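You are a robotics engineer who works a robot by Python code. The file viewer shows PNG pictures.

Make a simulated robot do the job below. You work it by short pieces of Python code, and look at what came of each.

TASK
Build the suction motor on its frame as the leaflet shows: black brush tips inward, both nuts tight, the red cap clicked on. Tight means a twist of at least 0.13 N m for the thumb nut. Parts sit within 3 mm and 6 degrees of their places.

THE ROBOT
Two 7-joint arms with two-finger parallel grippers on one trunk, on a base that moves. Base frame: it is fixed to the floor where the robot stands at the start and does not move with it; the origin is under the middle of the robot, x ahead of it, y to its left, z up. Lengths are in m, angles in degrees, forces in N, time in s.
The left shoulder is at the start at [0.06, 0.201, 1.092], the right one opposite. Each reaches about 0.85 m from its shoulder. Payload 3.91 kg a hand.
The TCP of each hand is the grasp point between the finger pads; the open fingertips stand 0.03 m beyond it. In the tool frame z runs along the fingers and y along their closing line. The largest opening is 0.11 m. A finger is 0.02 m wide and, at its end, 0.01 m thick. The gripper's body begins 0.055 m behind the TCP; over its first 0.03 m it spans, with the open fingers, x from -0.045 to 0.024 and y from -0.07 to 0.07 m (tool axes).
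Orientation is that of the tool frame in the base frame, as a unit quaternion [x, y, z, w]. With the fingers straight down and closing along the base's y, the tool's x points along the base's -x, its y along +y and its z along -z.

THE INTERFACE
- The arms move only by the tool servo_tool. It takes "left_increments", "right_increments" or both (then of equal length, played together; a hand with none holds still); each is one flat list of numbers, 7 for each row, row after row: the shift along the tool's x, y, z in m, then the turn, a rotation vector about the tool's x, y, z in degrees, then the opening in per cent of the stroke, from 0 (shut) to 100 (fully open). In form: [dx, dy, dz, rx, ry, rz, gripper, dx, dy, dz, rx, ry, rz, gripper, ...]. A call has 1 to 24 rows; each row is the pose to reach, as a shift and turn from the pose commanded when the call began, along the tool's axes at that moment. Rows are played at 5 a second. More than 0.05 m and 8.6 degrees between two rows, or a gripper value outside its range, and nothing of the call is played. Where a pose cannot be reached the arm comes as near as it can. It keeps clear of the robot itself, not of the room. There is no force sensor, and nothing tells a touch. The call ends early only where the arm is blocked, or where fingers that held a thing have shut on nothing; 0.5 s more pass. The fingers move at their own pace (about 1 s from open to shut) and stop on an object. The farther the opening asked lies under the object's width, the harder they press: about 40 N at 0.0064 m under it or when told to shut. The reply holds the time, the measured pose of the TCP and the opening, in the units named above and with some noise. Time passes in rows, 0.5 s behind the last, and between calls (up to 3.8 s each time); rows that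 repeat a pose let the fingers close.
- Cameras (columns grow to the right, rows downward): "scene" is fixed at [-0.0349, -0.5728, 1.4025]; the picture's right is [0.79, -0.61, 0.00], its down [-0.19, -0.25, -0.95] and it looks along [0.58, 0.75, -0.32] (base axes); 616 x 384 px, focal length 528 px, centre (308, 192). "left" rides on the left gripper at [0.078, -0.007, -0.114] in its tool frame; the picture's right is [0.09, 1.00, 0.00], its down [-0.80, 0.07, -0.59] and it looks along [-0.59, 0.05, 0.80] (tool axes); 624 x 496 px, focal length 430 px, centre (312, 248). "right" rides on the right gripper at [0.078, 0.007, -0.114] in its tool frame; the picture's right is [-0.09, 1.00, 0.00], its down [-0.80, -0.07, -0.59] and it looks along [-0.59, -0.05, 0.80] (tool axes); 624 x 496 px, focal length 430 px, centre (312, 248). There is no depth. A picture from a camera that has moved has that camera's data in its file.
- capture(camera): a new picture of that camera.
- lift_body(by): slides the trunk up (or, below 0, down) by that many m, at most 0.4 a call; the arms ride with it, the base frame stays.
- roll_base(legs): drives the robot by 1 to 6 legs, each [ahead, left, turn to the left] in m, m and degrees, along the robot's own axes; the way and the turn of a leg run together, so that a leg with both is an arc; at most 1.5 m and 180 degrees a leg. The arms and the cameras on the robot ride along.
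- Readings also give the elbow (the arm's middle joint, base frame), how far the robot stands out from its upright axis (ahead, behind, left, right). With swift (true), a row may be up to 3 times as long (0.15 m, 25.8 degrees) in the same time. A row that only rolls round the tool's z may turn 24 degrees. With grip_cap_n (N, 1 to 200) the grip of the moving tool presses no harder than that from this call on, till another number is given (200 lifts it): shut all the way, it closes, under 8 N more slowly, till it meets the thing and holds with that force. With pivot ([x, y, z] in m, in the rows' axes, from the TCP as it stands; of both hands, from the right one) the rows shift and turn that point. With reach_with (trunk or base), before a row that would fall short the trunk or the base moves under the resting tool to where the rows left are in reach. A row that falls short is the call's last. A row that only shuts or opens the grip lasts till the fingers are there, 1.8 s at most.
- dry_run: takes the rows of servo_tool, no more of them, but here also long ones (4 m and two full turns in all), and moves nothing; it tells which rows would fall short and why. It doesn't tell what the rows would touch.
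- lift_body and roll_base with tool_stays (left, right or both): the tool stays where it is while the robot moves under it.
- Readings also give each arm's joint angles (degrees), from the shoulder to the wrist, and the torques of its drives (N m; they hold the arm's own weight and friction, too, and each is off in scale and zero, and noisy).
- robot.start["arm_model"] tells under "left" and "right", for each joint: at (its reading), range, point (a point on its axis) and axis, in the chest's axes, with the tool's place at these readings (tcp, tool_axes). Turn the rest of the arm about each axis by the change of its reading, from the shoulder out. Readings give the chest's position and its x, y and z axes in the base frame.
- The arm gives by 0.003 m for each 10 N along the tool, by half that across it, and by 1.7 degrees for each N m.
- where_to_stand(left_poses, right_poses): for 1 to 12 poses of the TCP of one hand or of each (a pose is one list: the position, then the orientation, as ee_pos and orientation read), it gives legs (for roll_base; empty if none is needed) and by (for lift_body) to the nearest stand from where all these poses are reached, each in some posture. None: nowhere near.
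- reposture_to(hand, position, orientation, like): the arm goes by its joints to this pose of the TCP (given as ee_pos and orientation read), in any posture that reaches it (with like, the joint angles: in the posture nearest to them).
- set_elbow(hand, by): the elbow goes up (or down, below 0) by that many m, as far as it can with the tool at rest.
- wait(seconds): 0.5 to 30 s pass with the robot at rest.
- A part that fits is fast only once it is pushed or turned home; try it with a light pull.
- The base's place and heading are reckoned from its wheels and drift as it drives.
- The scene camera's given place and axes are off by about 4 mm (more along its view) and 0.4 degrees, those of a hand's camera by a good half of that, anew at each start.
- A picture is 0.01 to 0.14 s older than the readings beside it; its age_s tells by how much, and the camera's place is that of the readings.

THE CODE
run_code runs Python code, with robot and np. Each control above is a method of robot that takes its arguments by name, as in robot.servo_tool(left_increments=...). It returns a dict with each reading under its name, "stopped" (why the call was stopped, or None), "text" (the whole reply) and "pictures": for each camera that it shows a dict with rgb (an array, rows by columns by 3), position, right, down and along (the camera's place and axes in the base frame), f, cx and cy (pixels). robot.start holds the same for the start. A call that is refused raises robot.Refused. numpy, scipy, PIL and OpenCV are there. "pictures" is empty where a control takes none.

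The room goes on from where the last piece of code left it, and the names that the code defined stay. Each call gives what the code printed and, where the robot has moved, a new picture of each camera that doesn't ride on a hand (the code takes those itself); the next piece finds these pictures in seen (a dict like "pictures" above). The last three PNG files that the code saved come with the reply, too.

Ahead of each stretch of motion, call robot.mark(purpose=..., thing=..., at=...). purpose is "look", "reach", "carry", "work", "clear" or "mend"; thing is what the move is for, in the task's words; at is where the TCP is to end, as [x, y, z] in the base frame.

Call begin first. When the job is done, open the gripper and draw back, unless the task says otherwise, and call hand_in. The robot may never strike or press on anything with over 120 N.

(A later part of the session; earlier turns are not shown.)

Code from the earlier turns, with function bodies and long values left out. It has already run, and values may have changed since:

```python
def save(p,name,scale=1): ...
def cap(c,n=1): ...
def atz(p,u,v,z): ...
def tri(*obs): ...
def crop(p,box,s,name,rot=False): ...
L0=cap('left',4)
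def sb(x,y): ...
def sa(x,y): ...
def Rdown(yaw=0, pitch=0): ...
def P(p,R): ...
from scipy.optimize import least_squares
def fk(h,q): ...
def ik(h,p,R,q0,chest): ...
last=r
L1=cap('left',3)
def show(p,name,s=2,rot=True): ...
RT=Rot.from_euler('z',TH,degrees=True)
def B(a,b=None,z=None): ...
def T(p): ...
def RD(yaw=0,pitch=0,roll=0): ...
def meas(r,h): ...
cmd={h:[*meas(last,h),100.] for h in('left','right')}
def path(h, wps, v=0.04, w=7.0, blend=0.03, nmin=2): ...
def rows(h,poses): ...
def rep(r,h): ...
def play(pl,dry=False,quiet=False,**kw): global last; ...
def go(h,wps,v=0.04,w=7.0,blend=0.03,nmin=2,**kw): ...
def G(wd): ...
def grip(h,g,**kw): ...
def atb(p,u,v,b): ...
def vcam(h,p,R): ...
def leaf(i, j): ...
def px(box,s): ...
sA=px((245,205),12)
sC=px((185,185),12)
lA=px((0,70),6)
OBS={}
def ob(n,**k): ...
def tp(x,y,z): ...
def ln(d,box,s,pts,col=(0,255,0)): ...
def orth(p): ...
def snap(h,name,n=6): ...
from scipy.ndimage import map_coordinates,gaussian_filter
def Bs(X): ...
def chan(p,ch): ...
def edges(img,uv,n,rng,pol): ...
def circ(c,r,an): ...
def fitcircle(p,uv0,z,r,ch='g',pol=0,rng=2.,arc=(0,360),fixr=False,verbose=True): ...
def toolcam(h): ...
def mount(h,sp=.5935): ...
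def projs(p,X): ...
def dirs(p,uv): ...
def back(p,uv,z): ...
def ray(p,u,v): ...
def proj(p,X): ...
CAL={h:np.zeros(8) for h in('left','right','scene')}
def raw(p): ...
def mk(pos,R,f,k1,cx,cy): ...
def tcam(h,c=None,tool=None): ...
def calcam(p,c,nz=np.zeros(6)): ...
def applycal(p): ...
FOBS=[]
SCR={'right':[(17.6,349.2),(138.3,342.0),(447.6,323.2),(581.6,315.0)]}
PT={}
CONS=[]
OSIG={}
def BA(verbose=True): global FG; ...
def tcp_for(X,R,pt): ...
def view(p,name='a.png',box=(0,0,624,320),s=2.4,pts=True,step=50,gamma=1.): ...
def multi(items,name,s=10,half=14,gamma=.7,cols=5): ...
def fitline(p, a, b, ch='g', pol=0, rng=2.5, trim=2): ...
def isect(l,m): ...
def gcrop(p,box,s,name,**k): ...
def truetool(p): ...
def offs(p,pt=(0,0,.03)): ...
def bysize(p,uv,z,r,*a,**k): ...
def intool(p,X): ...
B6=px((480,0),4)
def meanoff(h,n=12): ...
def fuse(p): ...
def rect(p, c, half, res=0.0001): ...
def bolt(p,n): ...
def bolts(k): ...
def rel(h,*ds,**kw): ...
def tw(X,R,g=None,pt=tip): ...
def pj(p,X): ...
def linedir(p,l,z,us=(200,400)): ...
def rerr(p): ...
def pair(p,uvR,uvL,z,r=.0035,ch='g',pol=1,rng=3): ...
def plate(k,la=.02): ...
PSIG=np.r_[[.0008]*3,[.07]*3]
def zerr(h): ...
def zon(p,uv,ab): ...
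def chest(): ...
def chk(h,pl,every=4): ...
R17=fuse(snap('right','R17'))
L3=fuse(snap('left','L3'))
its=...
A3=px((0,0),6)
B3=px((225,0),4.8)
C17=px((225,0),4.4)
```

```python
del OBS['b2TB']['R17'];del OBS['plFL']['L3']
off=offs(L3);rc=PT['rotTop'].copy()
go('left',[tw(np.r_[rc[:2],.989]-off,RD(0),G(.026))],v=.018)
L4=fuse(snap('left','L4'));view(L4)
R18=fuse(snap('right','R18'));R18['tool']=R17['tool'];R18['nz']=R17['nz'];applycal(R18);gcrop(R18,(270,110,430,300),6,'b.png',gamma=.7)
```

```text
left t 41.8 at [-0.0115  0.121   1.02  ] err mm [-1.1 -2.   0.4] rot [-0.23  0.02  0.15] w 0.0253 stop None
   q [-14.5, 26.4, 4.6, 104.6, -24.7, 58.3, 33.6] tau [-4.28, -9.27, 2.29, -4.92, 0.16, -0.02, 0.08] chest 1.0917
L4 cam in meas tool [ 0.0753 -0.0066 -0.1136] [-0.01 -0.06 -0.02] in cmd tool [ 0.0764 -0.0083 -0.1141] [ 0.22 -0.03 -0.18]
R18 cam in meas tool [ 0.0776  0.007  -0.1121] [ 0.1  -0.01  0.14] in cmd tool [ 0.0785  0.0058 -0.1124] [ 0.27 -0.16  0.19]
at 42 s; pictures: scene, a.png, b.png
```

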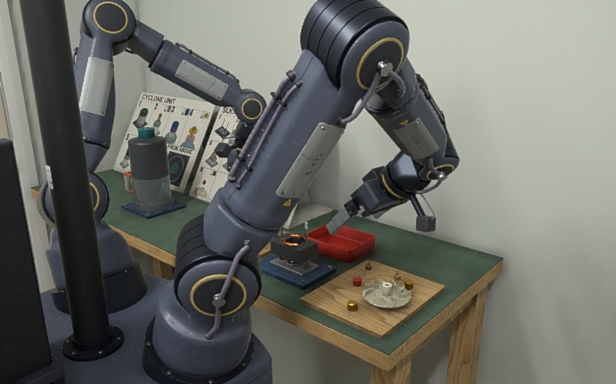

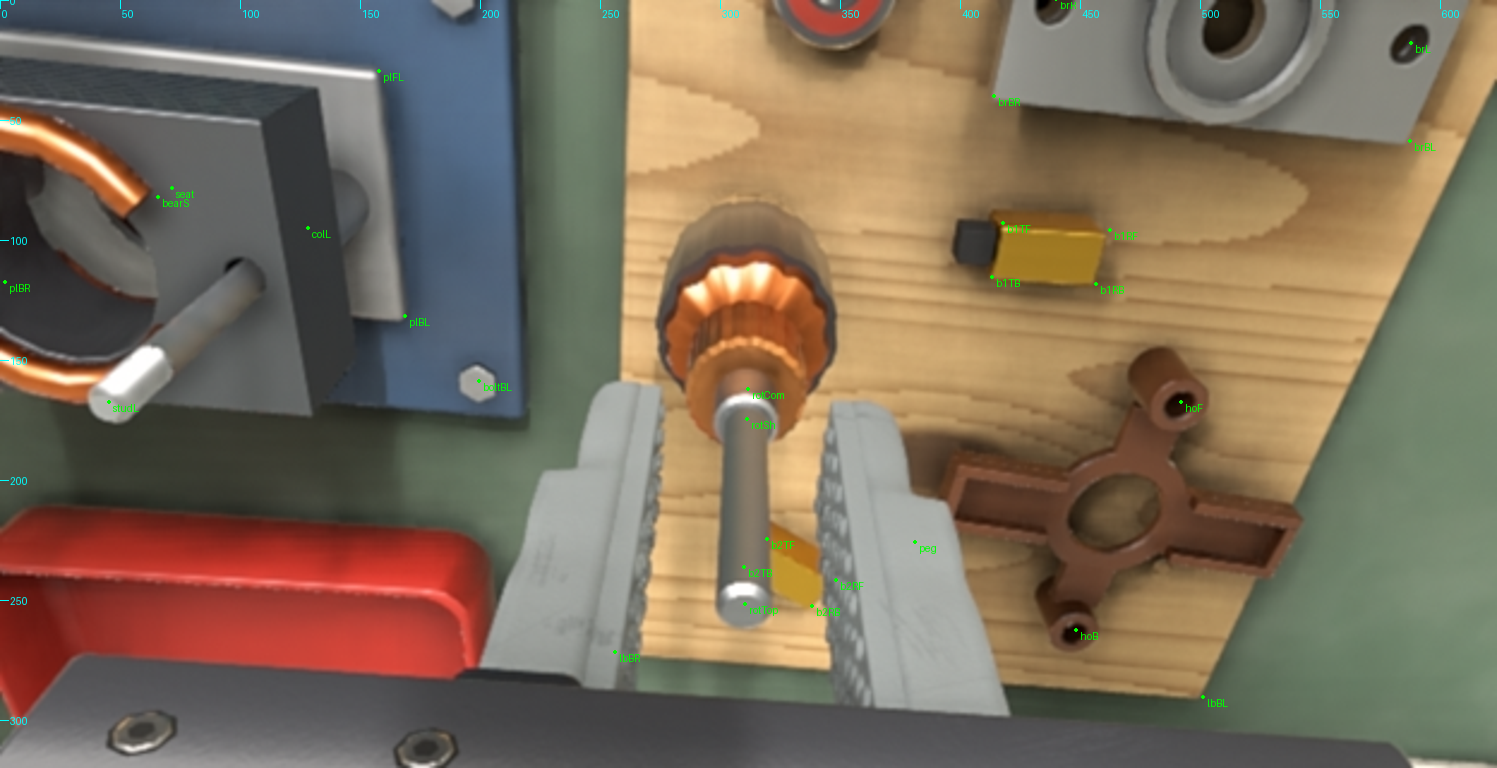

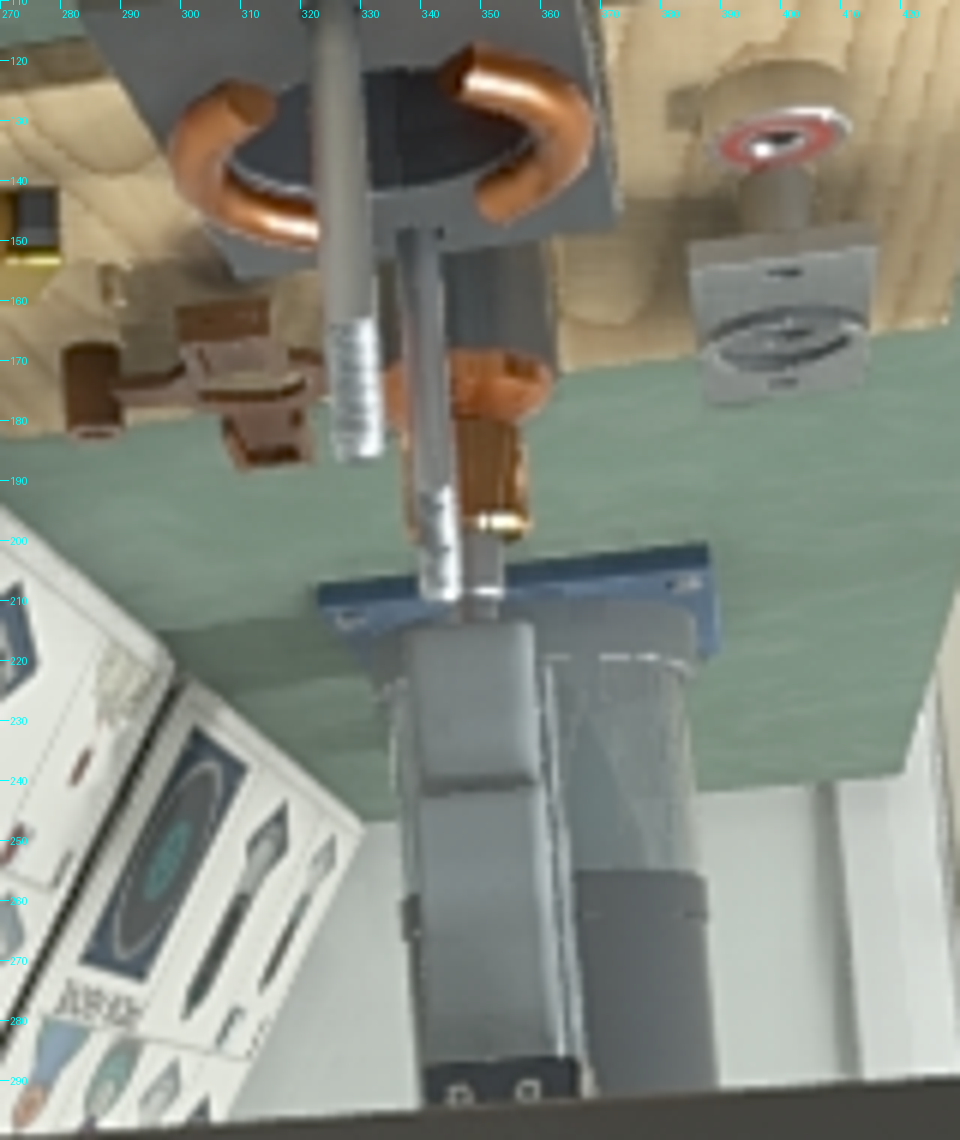

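```python
grip('left',0,grip_cap_n=35)
L5=fuse(snap('left','L5'))
assert .004<last['left_width']<.0095
p0=T(cmd['left'][0]);ctr=PT['bearS'].copy();d=np.r_[(ctr-rc)[:2],0]
robot.mark(purpose='carry',thing='rotor',at=B(p0+d+[0,0,.008]).tolist())
rel('left',[0,0,.03],[0,-.01,.135],d+[0,0,.135],d+[0,0,.074],v=[.012,.03,.03,.018],blend=.03)
L6=fuse(snap('left','L6'));view(L6)
def side(name):
    p=cap('right',6);p['hand']='right';raw(p);p['tool']=R17['tool'];p['nz']=R17['nz'];return applycal(p)
R19=side('R19');gcrop(R19,(270,90,430,300),6,'b.png',gamma=.7,marks=[pj(R19,[ctr[0],ctr[1],z]) for z in np.arange(.95,1.08,.005)])
```

```text
left t 43.3 at [-0.0114  0.1212  1.02  ] err mm [-1.  -1.8  0.4] rot [-0.07  0.47  0.15] w 0.0071 stop None
   q [-14.5, 26.5, 4.6, 104.4, -24.6, 58.6, 33.6] tau [-4.02, -9.91, 2.34, -5.25, 0.06, -0.03, 0.08] chest 1.0917
L5 cam in meas tool [ 0.0759 -0.0079 -0.1127] [ 0.01 -0.29  0.06] in cmd tool [ 0.0759 -0.0097 -0.1137] [ 0.08  0.18 -0.09]
left t 46.7 at [-0.0142 -0.009   1.0945] err mm [ 1.3 -2.3  0.9] rot [0.03 0.34 0.26] w 0.0071 stop None
   q [-28.6, 33.1, 11.1, 88.0, -22.4, 73.9, 47.9] tau [-4.46, -11.66, 2.7, -6.66, 0.2, 0.06, 0.0] chest 1.0915
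L6 cam in meas tool [ 0.0773 -0.0063 -0.1147] [ 0.1  -0.14  0.17] in cmd tool [ 0.0753 -0.009  -0.1161] [ 0.06  0.2  -0.1 ]
at 47 s; pictures: scene, a.png, b.png
```

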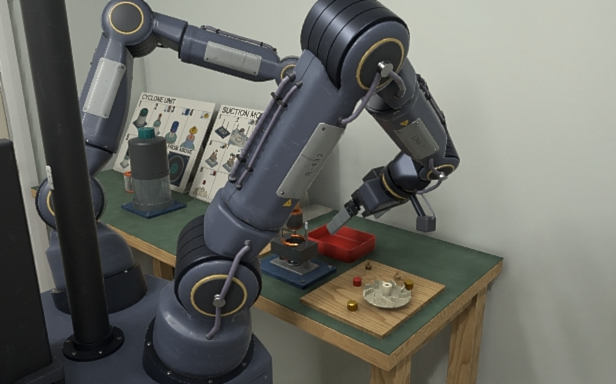

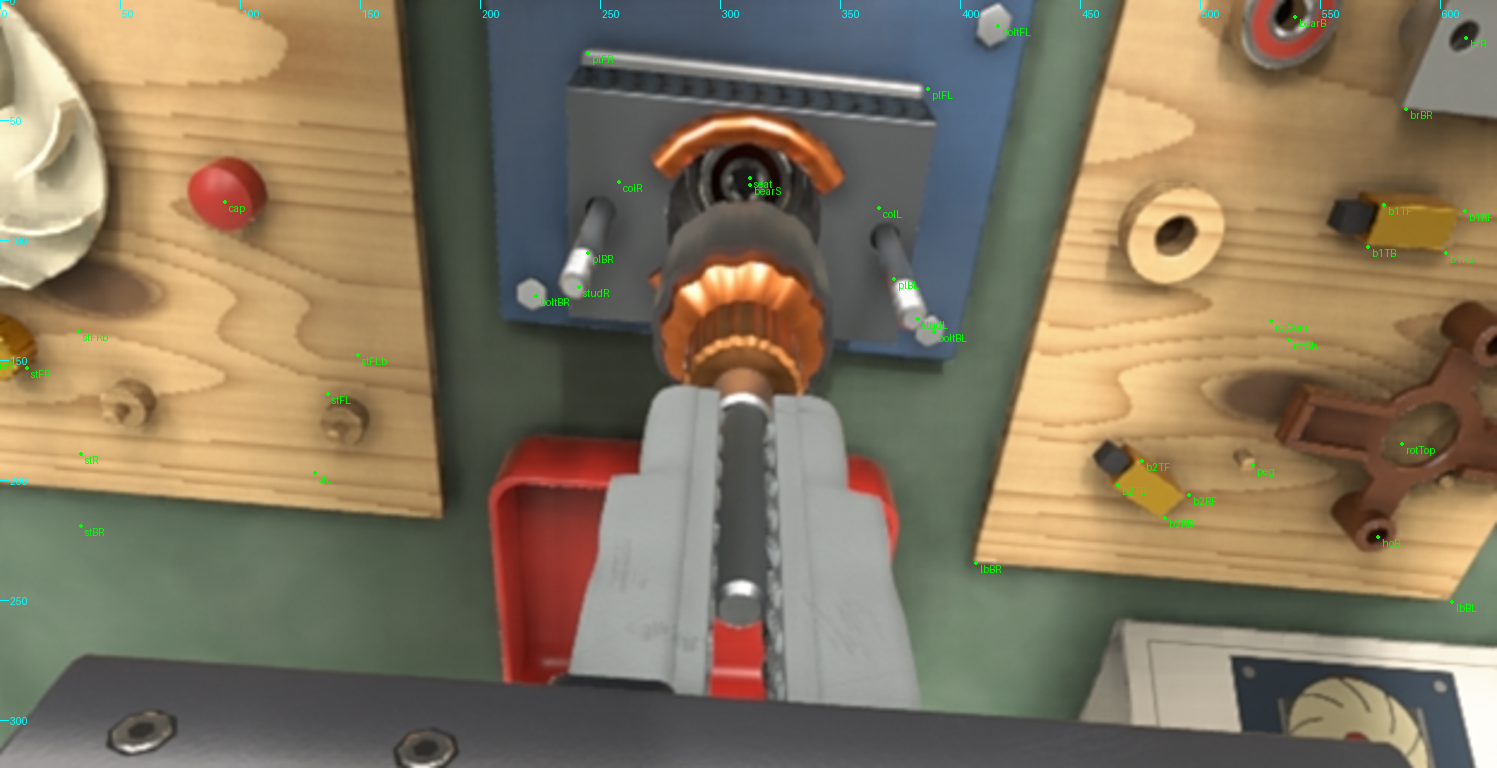

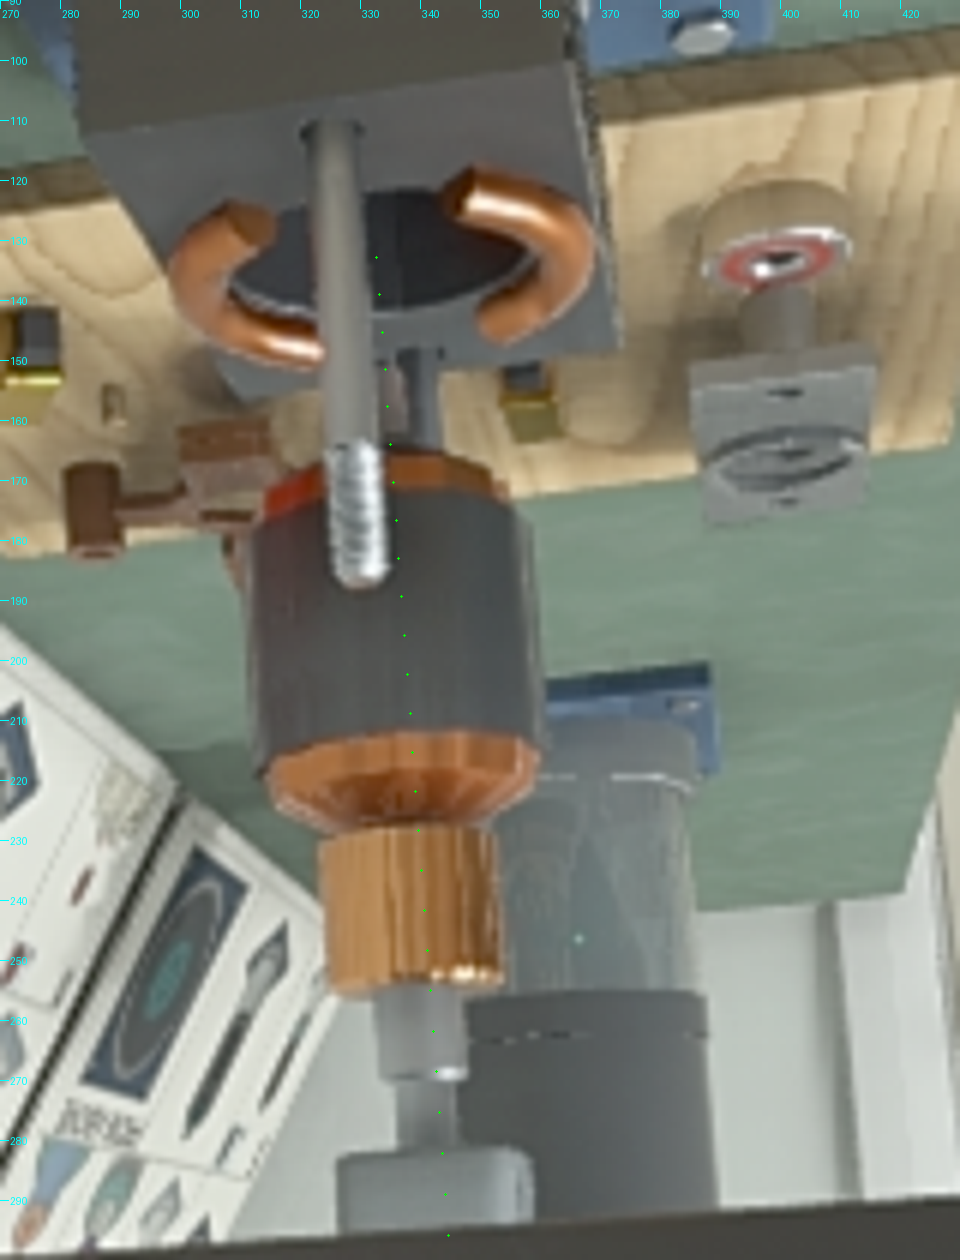

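```python
def locate(p,obs,sig=.3,psig=None):
    names=list(obs);X=Bs(np.array([PT[n] for n in names]));uv=np.array([obs[n] for n in names]);c=CAL[p['hand']]
    sg=np.array([OSIG.get(n,sig) for n in names])[:,None];ps=PSIG*[1.3,1.3,1.3,1,1,1] if psig is None else psig
    s=least_squares(lambda x:np.r_[x,((projs(calcam(p,c,x*ps),X)-uv)/sg).ravel()],np.zeros(6),loss='soft_l1',f_scale=1.5)
    p['nz']=s.x*ps;applycal(p)
    print('locate',{n:r.round(1).tolist() for n,r in zip(names,s.fun[6:].reshape(-1,2)*sg)},'nz',(p['nz']*[1e3,1e3,1e3,1,1,1]).round(2),*(('offs',offs(p),rerr(p).round(2)) if 'cmd' in p else ()))
def cyl(p,c,r,z0,z1,ch='g',rng=3.5,pol=0,sides=(-1,1),verbose=True):
    # silhouette of an upright cylinder: returns (normal n in a,b ; n.centre ; radius)
    o=T(p['position'])[:2];c=np.array(c[:2]);img=gaussian_filter(chan(p,ch),.5);zs=np.linspace(z0,z1,25)
    D=np.linalg.norm(c-o);th=np.arctan2(*(c-o)[::-1]);al=np.arcsin(r/D);ang=[]
    for s in sides:
        e=np.array([np.cos(th+s*al),np.sin(th+s*al)]);q=o+e*np.sqrt(D*D-r*r);nn=s*np.array([-e[1],e[0],0])
        X=np.c_[np.tile(q,(25,1)),zs];uv=projs(p,Bs(X));t=uv[-1]-uv[0];t/=np.linalg.norm(t);n=np.array([t[1],-t[0]])
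        n*=np.sign(n@(projs(p,Bs(X[12]+nn*1e-3))[0]-uv[12]))
        ed,g=edges(img,uv,np.tile(n,(25,1)),rng,pol);ok=g>.4*np.median(g);d=RT.inv().apply(dirs(p,ed[ok]));p.setdefault('marks',[]).extend(ed[ok].tolist())
        ang.append(th+np.median((np.arctan2(d[:,1],d[:,0])-th+np.pi)%(2*np.pi)-np.pi))
    if len(sides)==2: m=np.mean(ang);rr=D*np.sin((ang[1]-ang[0])/2)
    else: m=ang[0]-sides[0]*al;rr=r
    n=np.array([-np.sin(m),np.cos(m)])
    if verbose: print('cyl z %.3f'%((z0+z1)/2),'shift mm',(n*(n@(o-c))*1e3).round(2),'d %.2f'%(2e3*rr))
    return n,n@o,rr
def meet(*ls): return np.linalg.lstsq(np.array([l[0] for l in ls]),np.array([l[1] for l in ls]),rcond=None)[0]
o6={n:bolt(L6,n)[0] for n in('boltFL','boltBR')};o6.update(studR=(239.0,118.6),studL=(380.0,132.5),brR=fitcircle(L6,(609.8,15.3),.9094,.0037,'g',1)[0],hoB=fitcircle(L6,(572.7,223),.9088,.0035,'r',1)[0],lbBR=(406.2,234.2))
locate(L6,o6)
multi([(L6,uv,n) for n,uv in o6.items()],'a.png',half=14,s=9)
ax=ctr+[.0015,0,0]
for r,z0,z1,ch in((.0175,.992,1.012,'g'),(.011,1.026,1.040,'yel'),(.0055,1.046,1.053,'red'),(.004,1.056,1.061,'red')): cyl(R19,ax,r,z0,z1,ch)
cyl(R19,ax,.004,.966,.972,sides=(1,),rng=2)
cyl(R19,PT['studR'],.003,.96,.985);cyl(R17,PT['studL'],.003,.99,.998,rng=2)
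cyl(L6,ax,.0175,.992,1.012,rng=3)
a,R=truetool(L6);print([T(a+R.apply([0,0,z])) for z in(-.013,.03,.13)])
gcrop(R19,(270,90,430,300),4,'b.png',gamma=.7,marks=R19['marks']);gcrop(L6,(220,20,420,280),4,'c.png',gamma=.6,marks=L6['marks']+[pj(L6,[ctr[0],ctr[1],z]) for z in np.arange(.908,1.11,.01)])
```

```text
circle [-0.0706  0.1755  0.9094] d 6.79 mad 0.090 uv [610.31  15.  ]
circle [0.0819 0.2233 0.9088] d 6.88 mad 0.126 uv [573.98 223.32]
locate {'boltFL': [0.1, -0.0], 'boltBR': [0.3, 0.1], 'studR': [-0.3, 0.3], 'studL': [0.6, -0.4], 'brR': [-0.1, -0.1], 'hoB': [-0.4, 0.2], 'lbBR': [-0.4, 0.2]} nz [ 0.15  1.25 -0.39 -0.04 -0.04  0.  ] offs [ 0.0014 -0.0008  0.0005] [-0.06  0.26  0.21]
cyl z 1.002 shift mm [ 0.55 -0.07] d 34.49
cyl z 1.033 shift mm [-0.04  0.  ] d 21.78
cyl z 1.050 shift mm [ 0.94 -0.13] d 8.66
cyl z 1.058 shift mm [-0.74  0.1 ] d 7.45
cyl z 0.969 shift mm [ 0.15 -0.02] d 8.00
cyl z 0.972 shift mm [-0.13  0.02] d 5.86
cyl z 0.994 shift mm [-0.41  0.05] d 4.50
cyl z 1.002 shift mm [ 0.02 -0.33] d 34.56
[array([-0.0139, -0.0075,  1.1071]), array([-0.0141, -0.0075,  1.0641]), array([-0.0146, -0.0076,  0.9641])]
at 47 s; pictures: a.png, b.png, c.png
```

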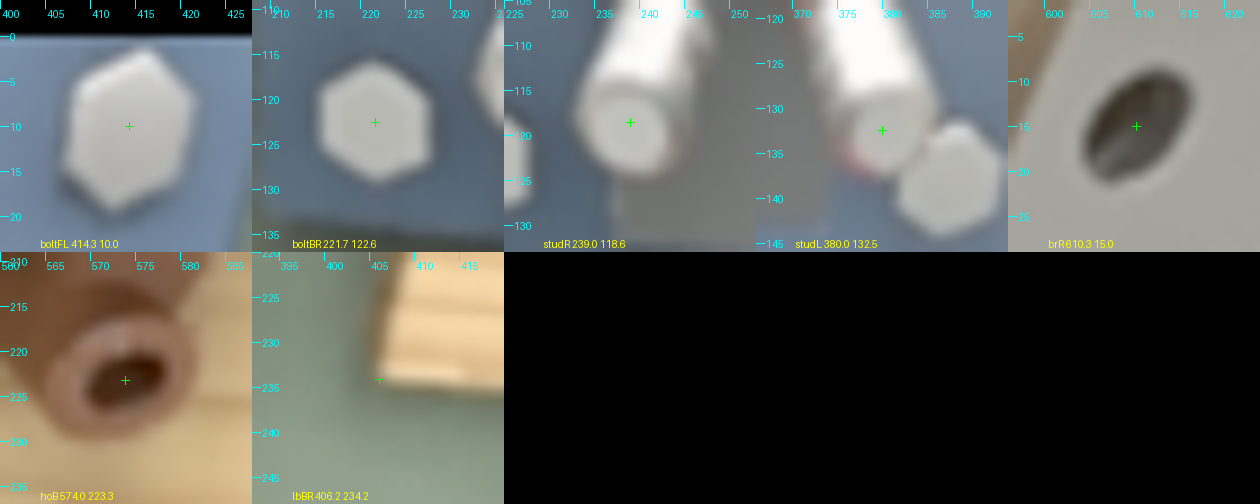

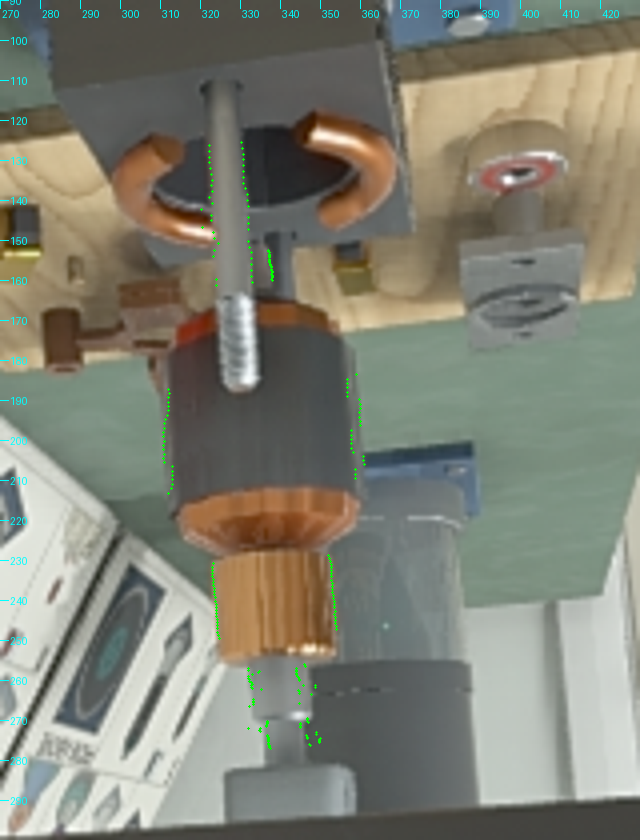

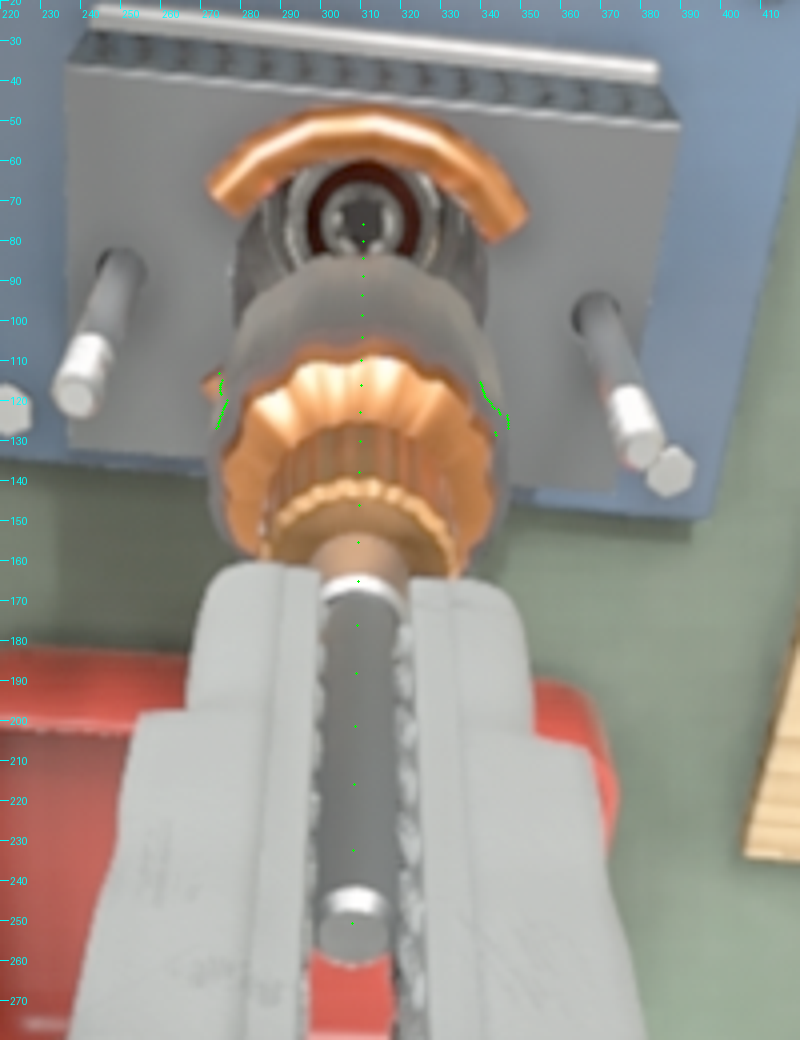

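```python
rel('left',[-.0016,0,-.02],[-.0016,0,-.052],v=.009)
L7=fuse(snap('left','L7'));view(L7)
R20=side('R20');gcrop(R20,(270,70,430,260),6,'b.png',gamma=.7,marks=[pj(R20,[ctr[0],ctr[1],z]) for z in np.arange(.95,1.08,.005)])
locate(L7,{n:bolt(L7,n)[0] for n in('boltFL','boltFR','boltBR') if bolt(L7,n)})
a,R=truetool(L7);print([T(a+R.apply([0,0,z])) for z in(-.013,.03,.13)])
cyl(R20,ctr,.011,.976,.988,'yel',rng=2.5)
```

```text
left t 48.4 at [-0.0174 -0.0086  1.0422] err mm [-0.3 -1.9  0.6] rot [0.03 0.34 0.26] w 0.0071 stop None
   q [-27.7, 36.3, 9.7, 93.5, -24.0, 65.2, 49.4] tau [-4.45, -12.24, 2.71, -6.08, 0.17, 0.0, 0.08] chest 1.0914
L7 cam in meas tool [ 0.076  -0.007  -0.1138] [ 0.   -0.2   0.16] in cmd tool [ 0.0755 -0.0093 -0.1148] [-0.03  0.14 -0.1 ]
locate {'boltFL': [-0.0, -0.1], 'boltBR': [0.0, 0.1]} nz [ 0.21  0.62  0.54  0.   -0.01  0.03] offs [ 0.0009 -0.0013  0.0011] [0.05 0.24 0.23]
[array([-0.016 , -0.0081,  1.0556]), array([-0.0162, -0.0081,  1.0126]), array([-0.0166, -0.008 ,  0.9126])]
cyl z 0.982 shift mm [-0.38  0.05] d 21.85
at 48 s; pictures: scene, a.png, b.png
```

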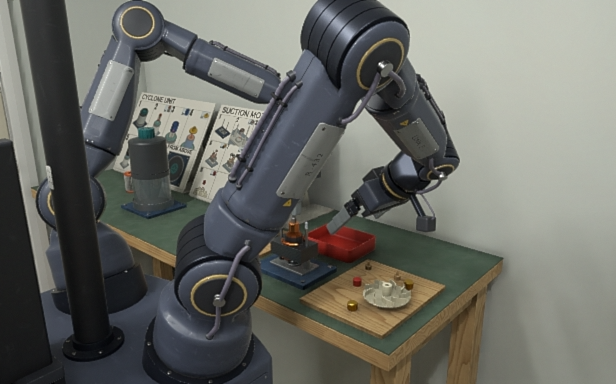

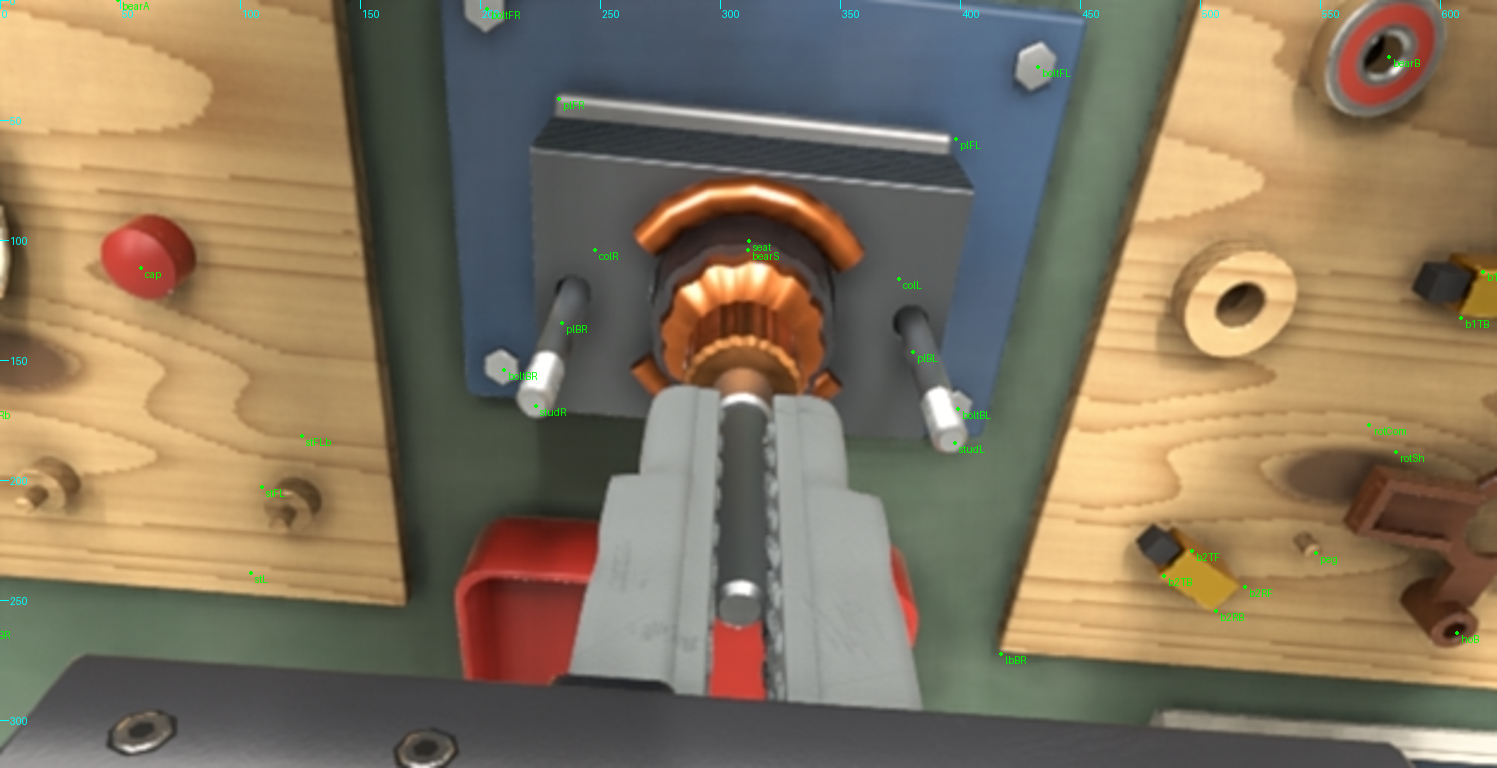

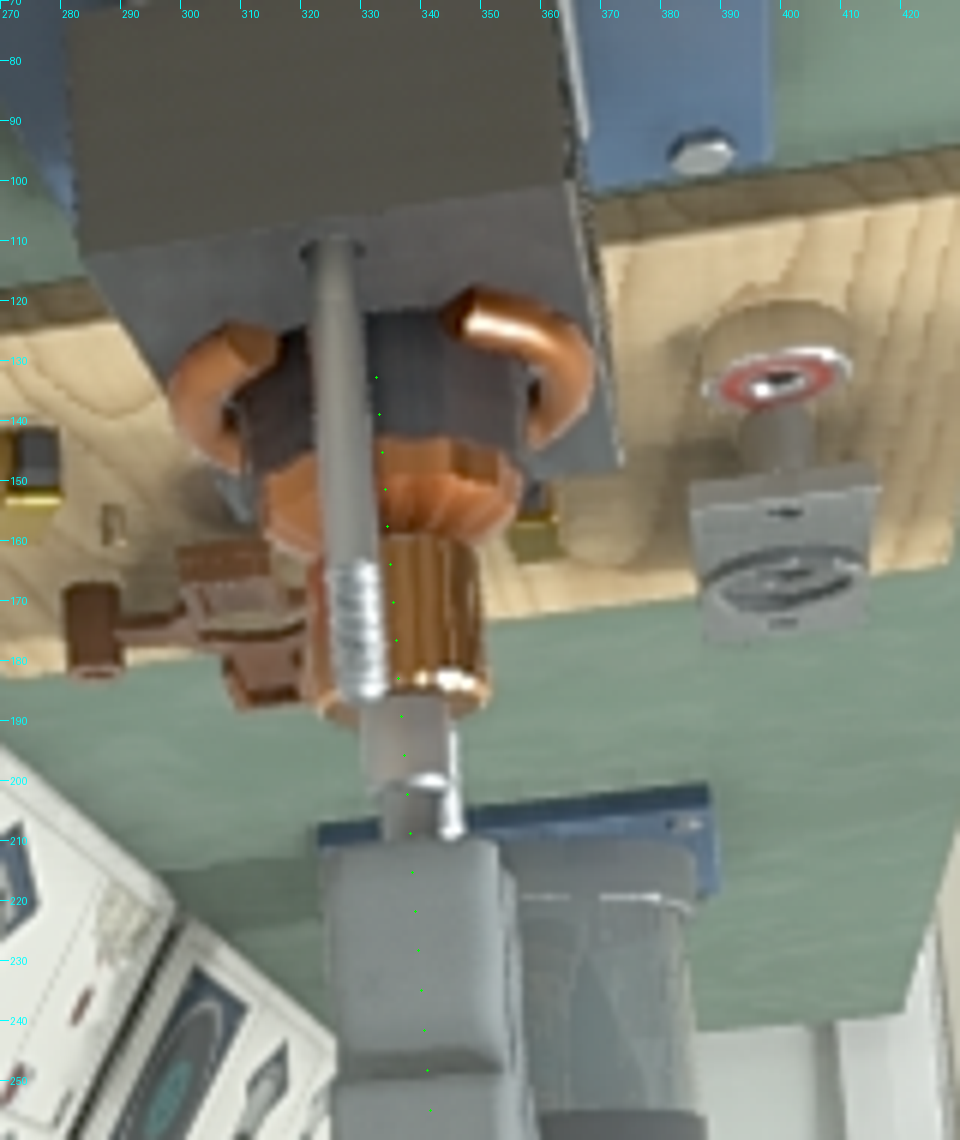

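```python
rel('left',[.0003,.0004,-.002],[.0003,.0004,-.0145],v=.003)
L8=fuse(snap('left','L8'));view(L8)
R21=side('R21');gcrop(R21,(270,70,430,260),6,'b.png',gamma=.7,marks=[pj(R21,[ctr[0],ctr[1],z]) for z in np.arange(.95,1.08,.005)])
def bl(p,names=('boltFL','boltFR','boltBR','boltBL')):
    o={}
    for n in names:
        b=bolt(p,n)
        if b and b[1]>57:o[n]=b[0]
    return o
locate(L8,bl(L8,('boltFL','boltBR')))
a,R=truetool(L8);print([T(a+R.apply([0,0,z])) for z in(-.013,.03,.13)])
cyl(R21,ctr,.011,.962,.974,'yel',rng=2.5)
```

```text
left t 49.8 at [-0.0171 -0.008   1.0274] err mm [-0.3 -1.6  0.3] rot [0.03 0.34 0.26] w 0.0071 stop None
   q [-27.4, 37.3, 9.2, 94.8, -24.5, 62.8, 49.6] tau [-4.34, -12.03, 2.4, -4.82, 0.07, 0.03, 0.13] chest 1.0915
L8 cam in meas tool [ 0.0762 -0.0069 -0.115 ] [ 0.03 -0.21  0.18] in cmd tool [ 0.0758 -0.0089 -0.1157] [-0.    0.14 -0.08]
locate {'boltFL': [-0.1, -0.1], 'boltBR': [0.1, 0.1]} nz [ 0.14  0.68 -0.32  0.   -0.01  0.03] offs [ 0.0008 -0.0011  0.0004] [0.03 0.24 0.22]
[array([-0.0158, -0.0075,  1.0405]), array([-0.016 , -0.0074,  0.9975]), array([-0.0164, -0.0074,  0.8975])]
cyl z 0.968 shift mm [-0.04  0.  ] d 21.62
at 50 s; pictures: scene, a.png, b.png
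```

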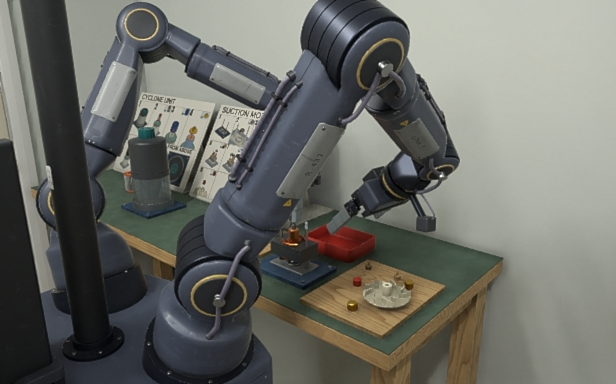

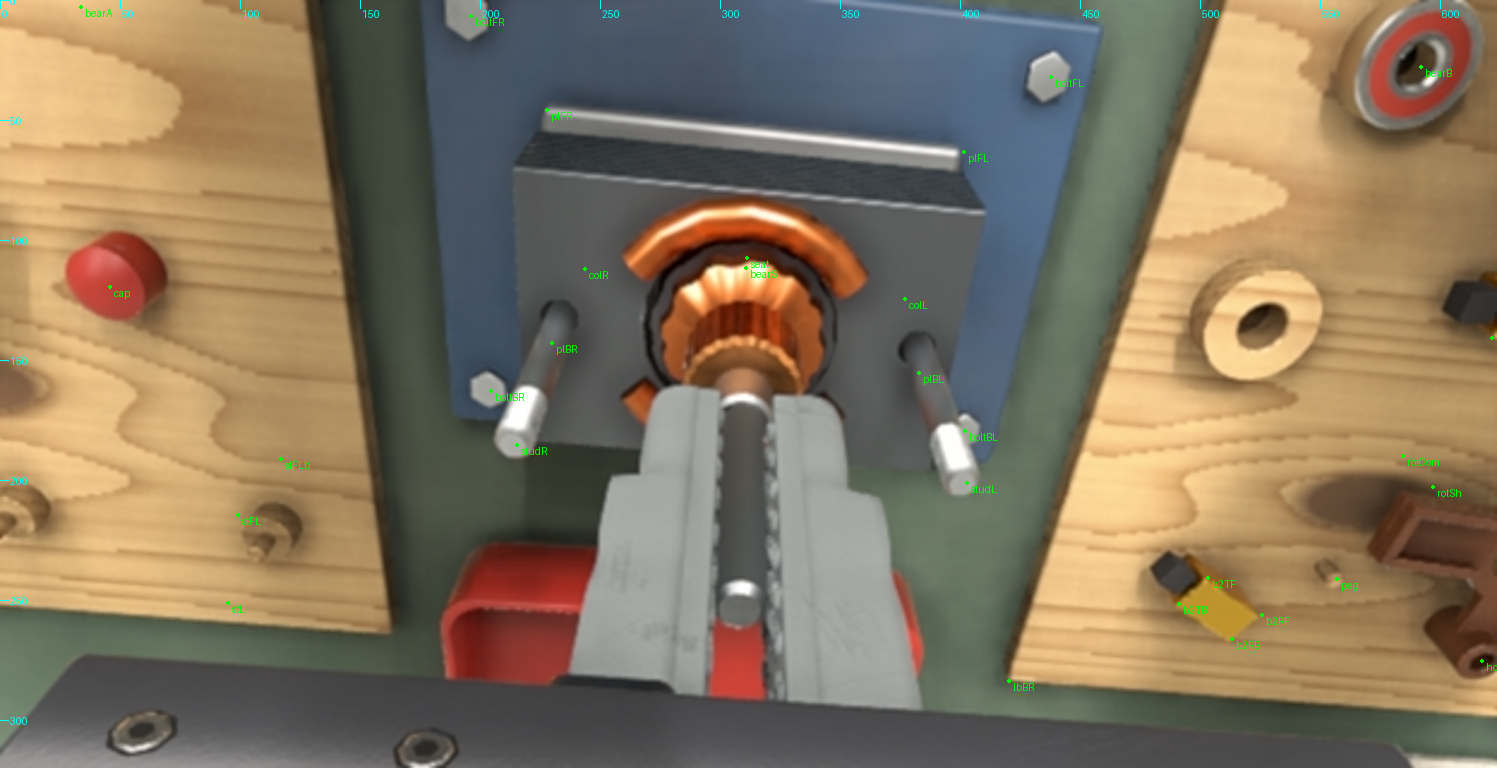

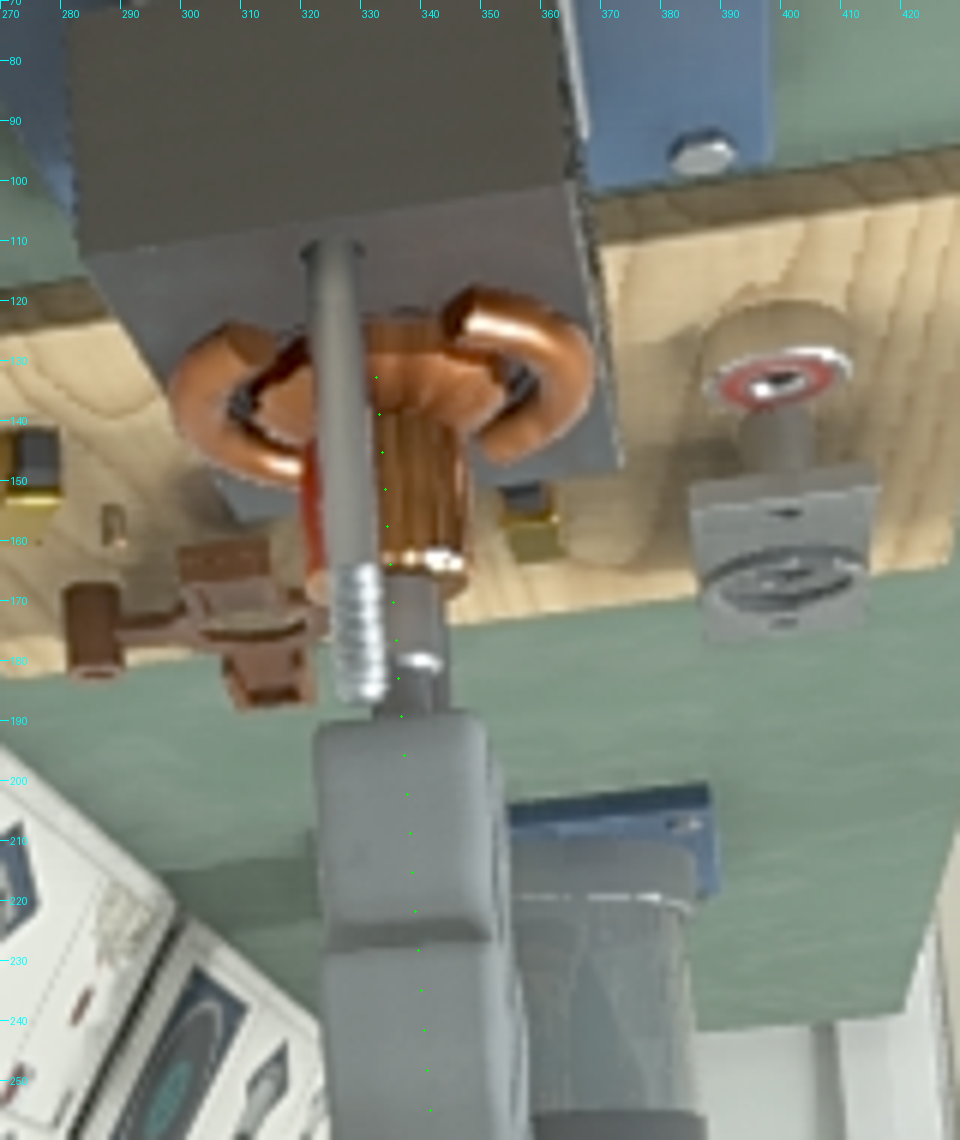

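```python
robot.mark(purpose='clear',thing='rotor',at=B(-.016,-.0075,1.09).tolist())
grip('left',G(.026))
L9=fuse(snap('left','L9'));gcrop(L9,(220,60,420,280),4,'b.png')
ho=(PT['hoF']+PT['hoB'])/2;d=PT['hoB']-PT['hoF'];hy=np.degrees(np.arctan2(d[1],d[0]));print(ho,hy)
off=np.array([.0004,-.001,.0002]);Rh=RD(hy-90-.2)
p0=T(cmd['left'][0])
robot.mark(purpose='reach',thing='brush holder',at=B(ho+[0,0,.021]).tolist())
go('left',[(p0+[0,0,.072],None,None),([.015,.10,1.09],RD(-45),G(.07)),tw(ho-off+[0,0,.07],Rh,G(.102)),tw(ho-off+[0,0,.025],Rh,G(.102))],v=[.022,.035,.035,.025],blend=.02)
L10=fuse(snap('left','L10'));view(L10)
R22=side('R22');gcrop(R22,(270,70,430,280),5,'c.png',gamma=.7,marks=[pj(R22,[ctr[0],ctr[1],z]) for z in np.arange(.95,1.08,.005)])
```

```text
left t 50.6 at [-0.0164 -0.0073  1.0276] err mm [ 0.4 -0.9  0.5] rot [0.04 0.46 0.15] w 0.0262 stop None
   q [-27.3, 37.5, 9.2, 94.7, -24.5, 62.8, 49.6] tau [-4.85, -11.62, 2.44, -4.78, 0.09, -0.11, 0.13] chest 1.0914
L9 cam in meas tool [ 0.0771 -0.007  -0.1122] [ 0.06 -0.25  0.11] in cmd tool [ 0.0758 -0.0082 -0.1133] [ 0.02  0.2  -0.04]
[0.0464 0.2266 0.9088] -4.472802878013512
left t 55.1 at [0.0463 0.2275 0.9626] err mm [ 0.2 -0.  -1. ] rot [0.2  0.3  0.06] w 0.1019 stop None
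   q [14.0, 34.6, 19.5, 96.9, -37.8, 57.5, -69.5] tau [-5.35, -12.38, 2.98, -3.84, 0.04, -0.15, 0.11] chest 1.0919
L10 cam in meas tool [ 0.0773 -0.0064 -0.1149] [-0.22 -0.2   0.29] in cmd tool [ 0.077  -0.0056 -0.1142] [ 0.09 -0.02  0.23]
at 55 s; pictures: scene, b.png, a.png, c.png
```

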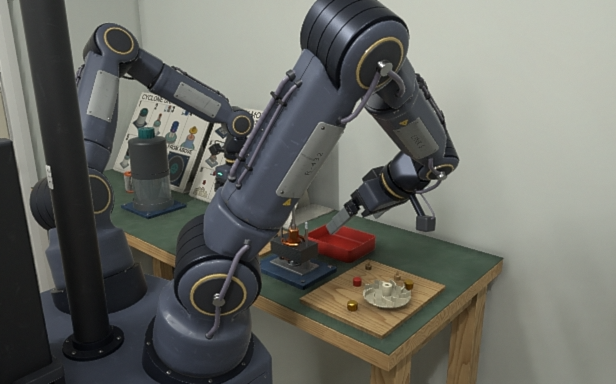

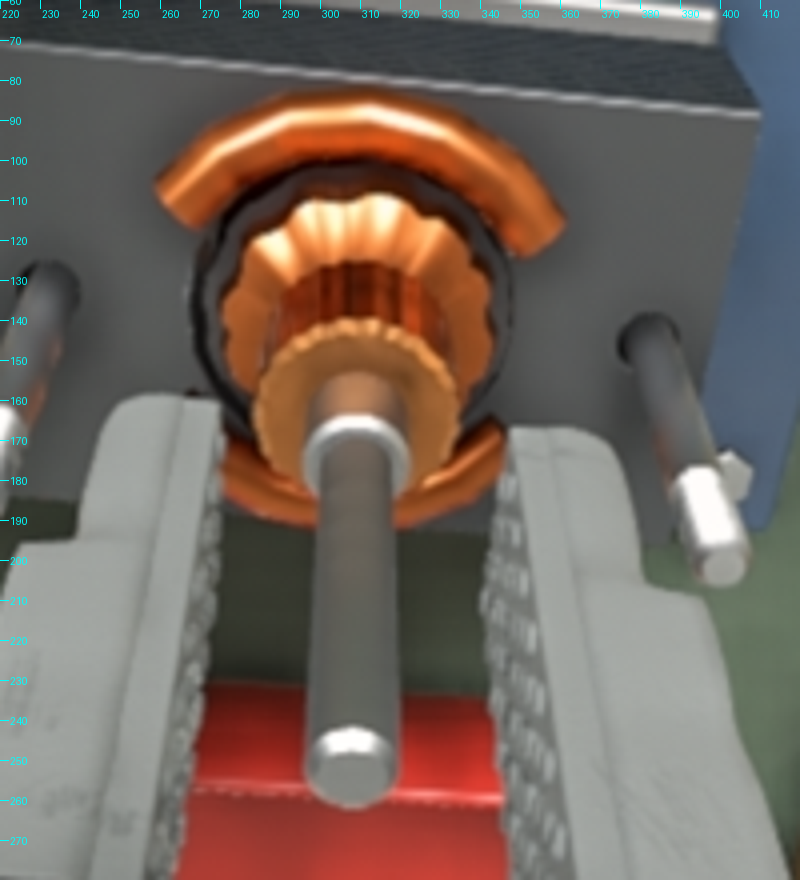

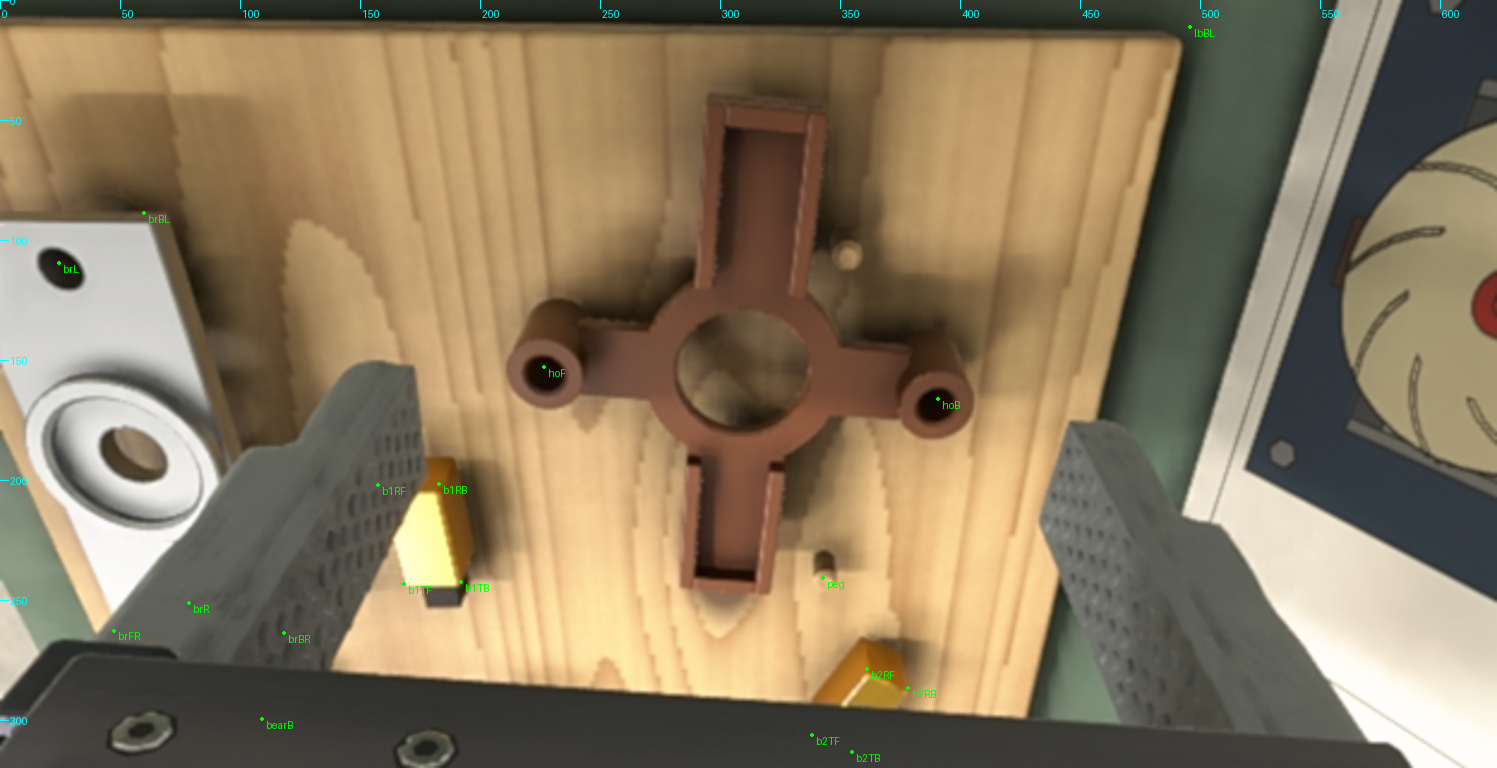

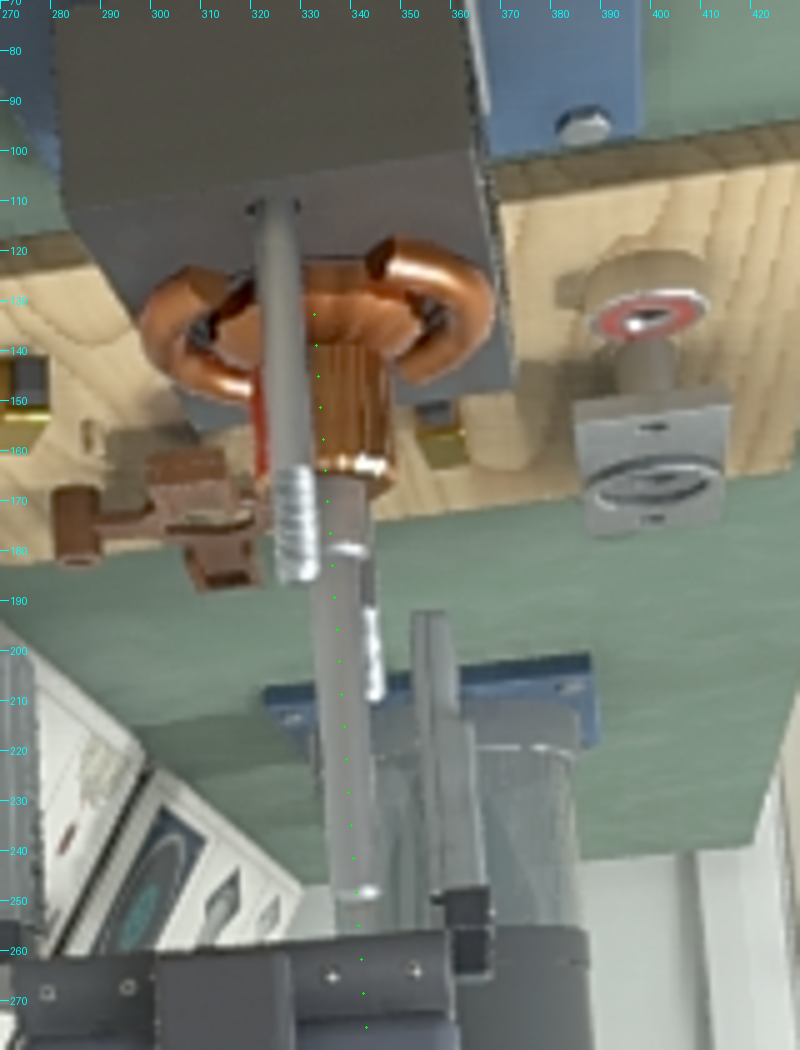

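```python
gcrop(L10,(200,25,420,260),5.5,'a.png',gamma=.75)
gcrop(L4,(380,75,560,280),6,'b.png',gamma=.75)
gcrop(R20,(260,130,330,200),14,'c.png',gamma=.6)
```

```text
at 55 s; pictures: a.png, b.png, c.png
```

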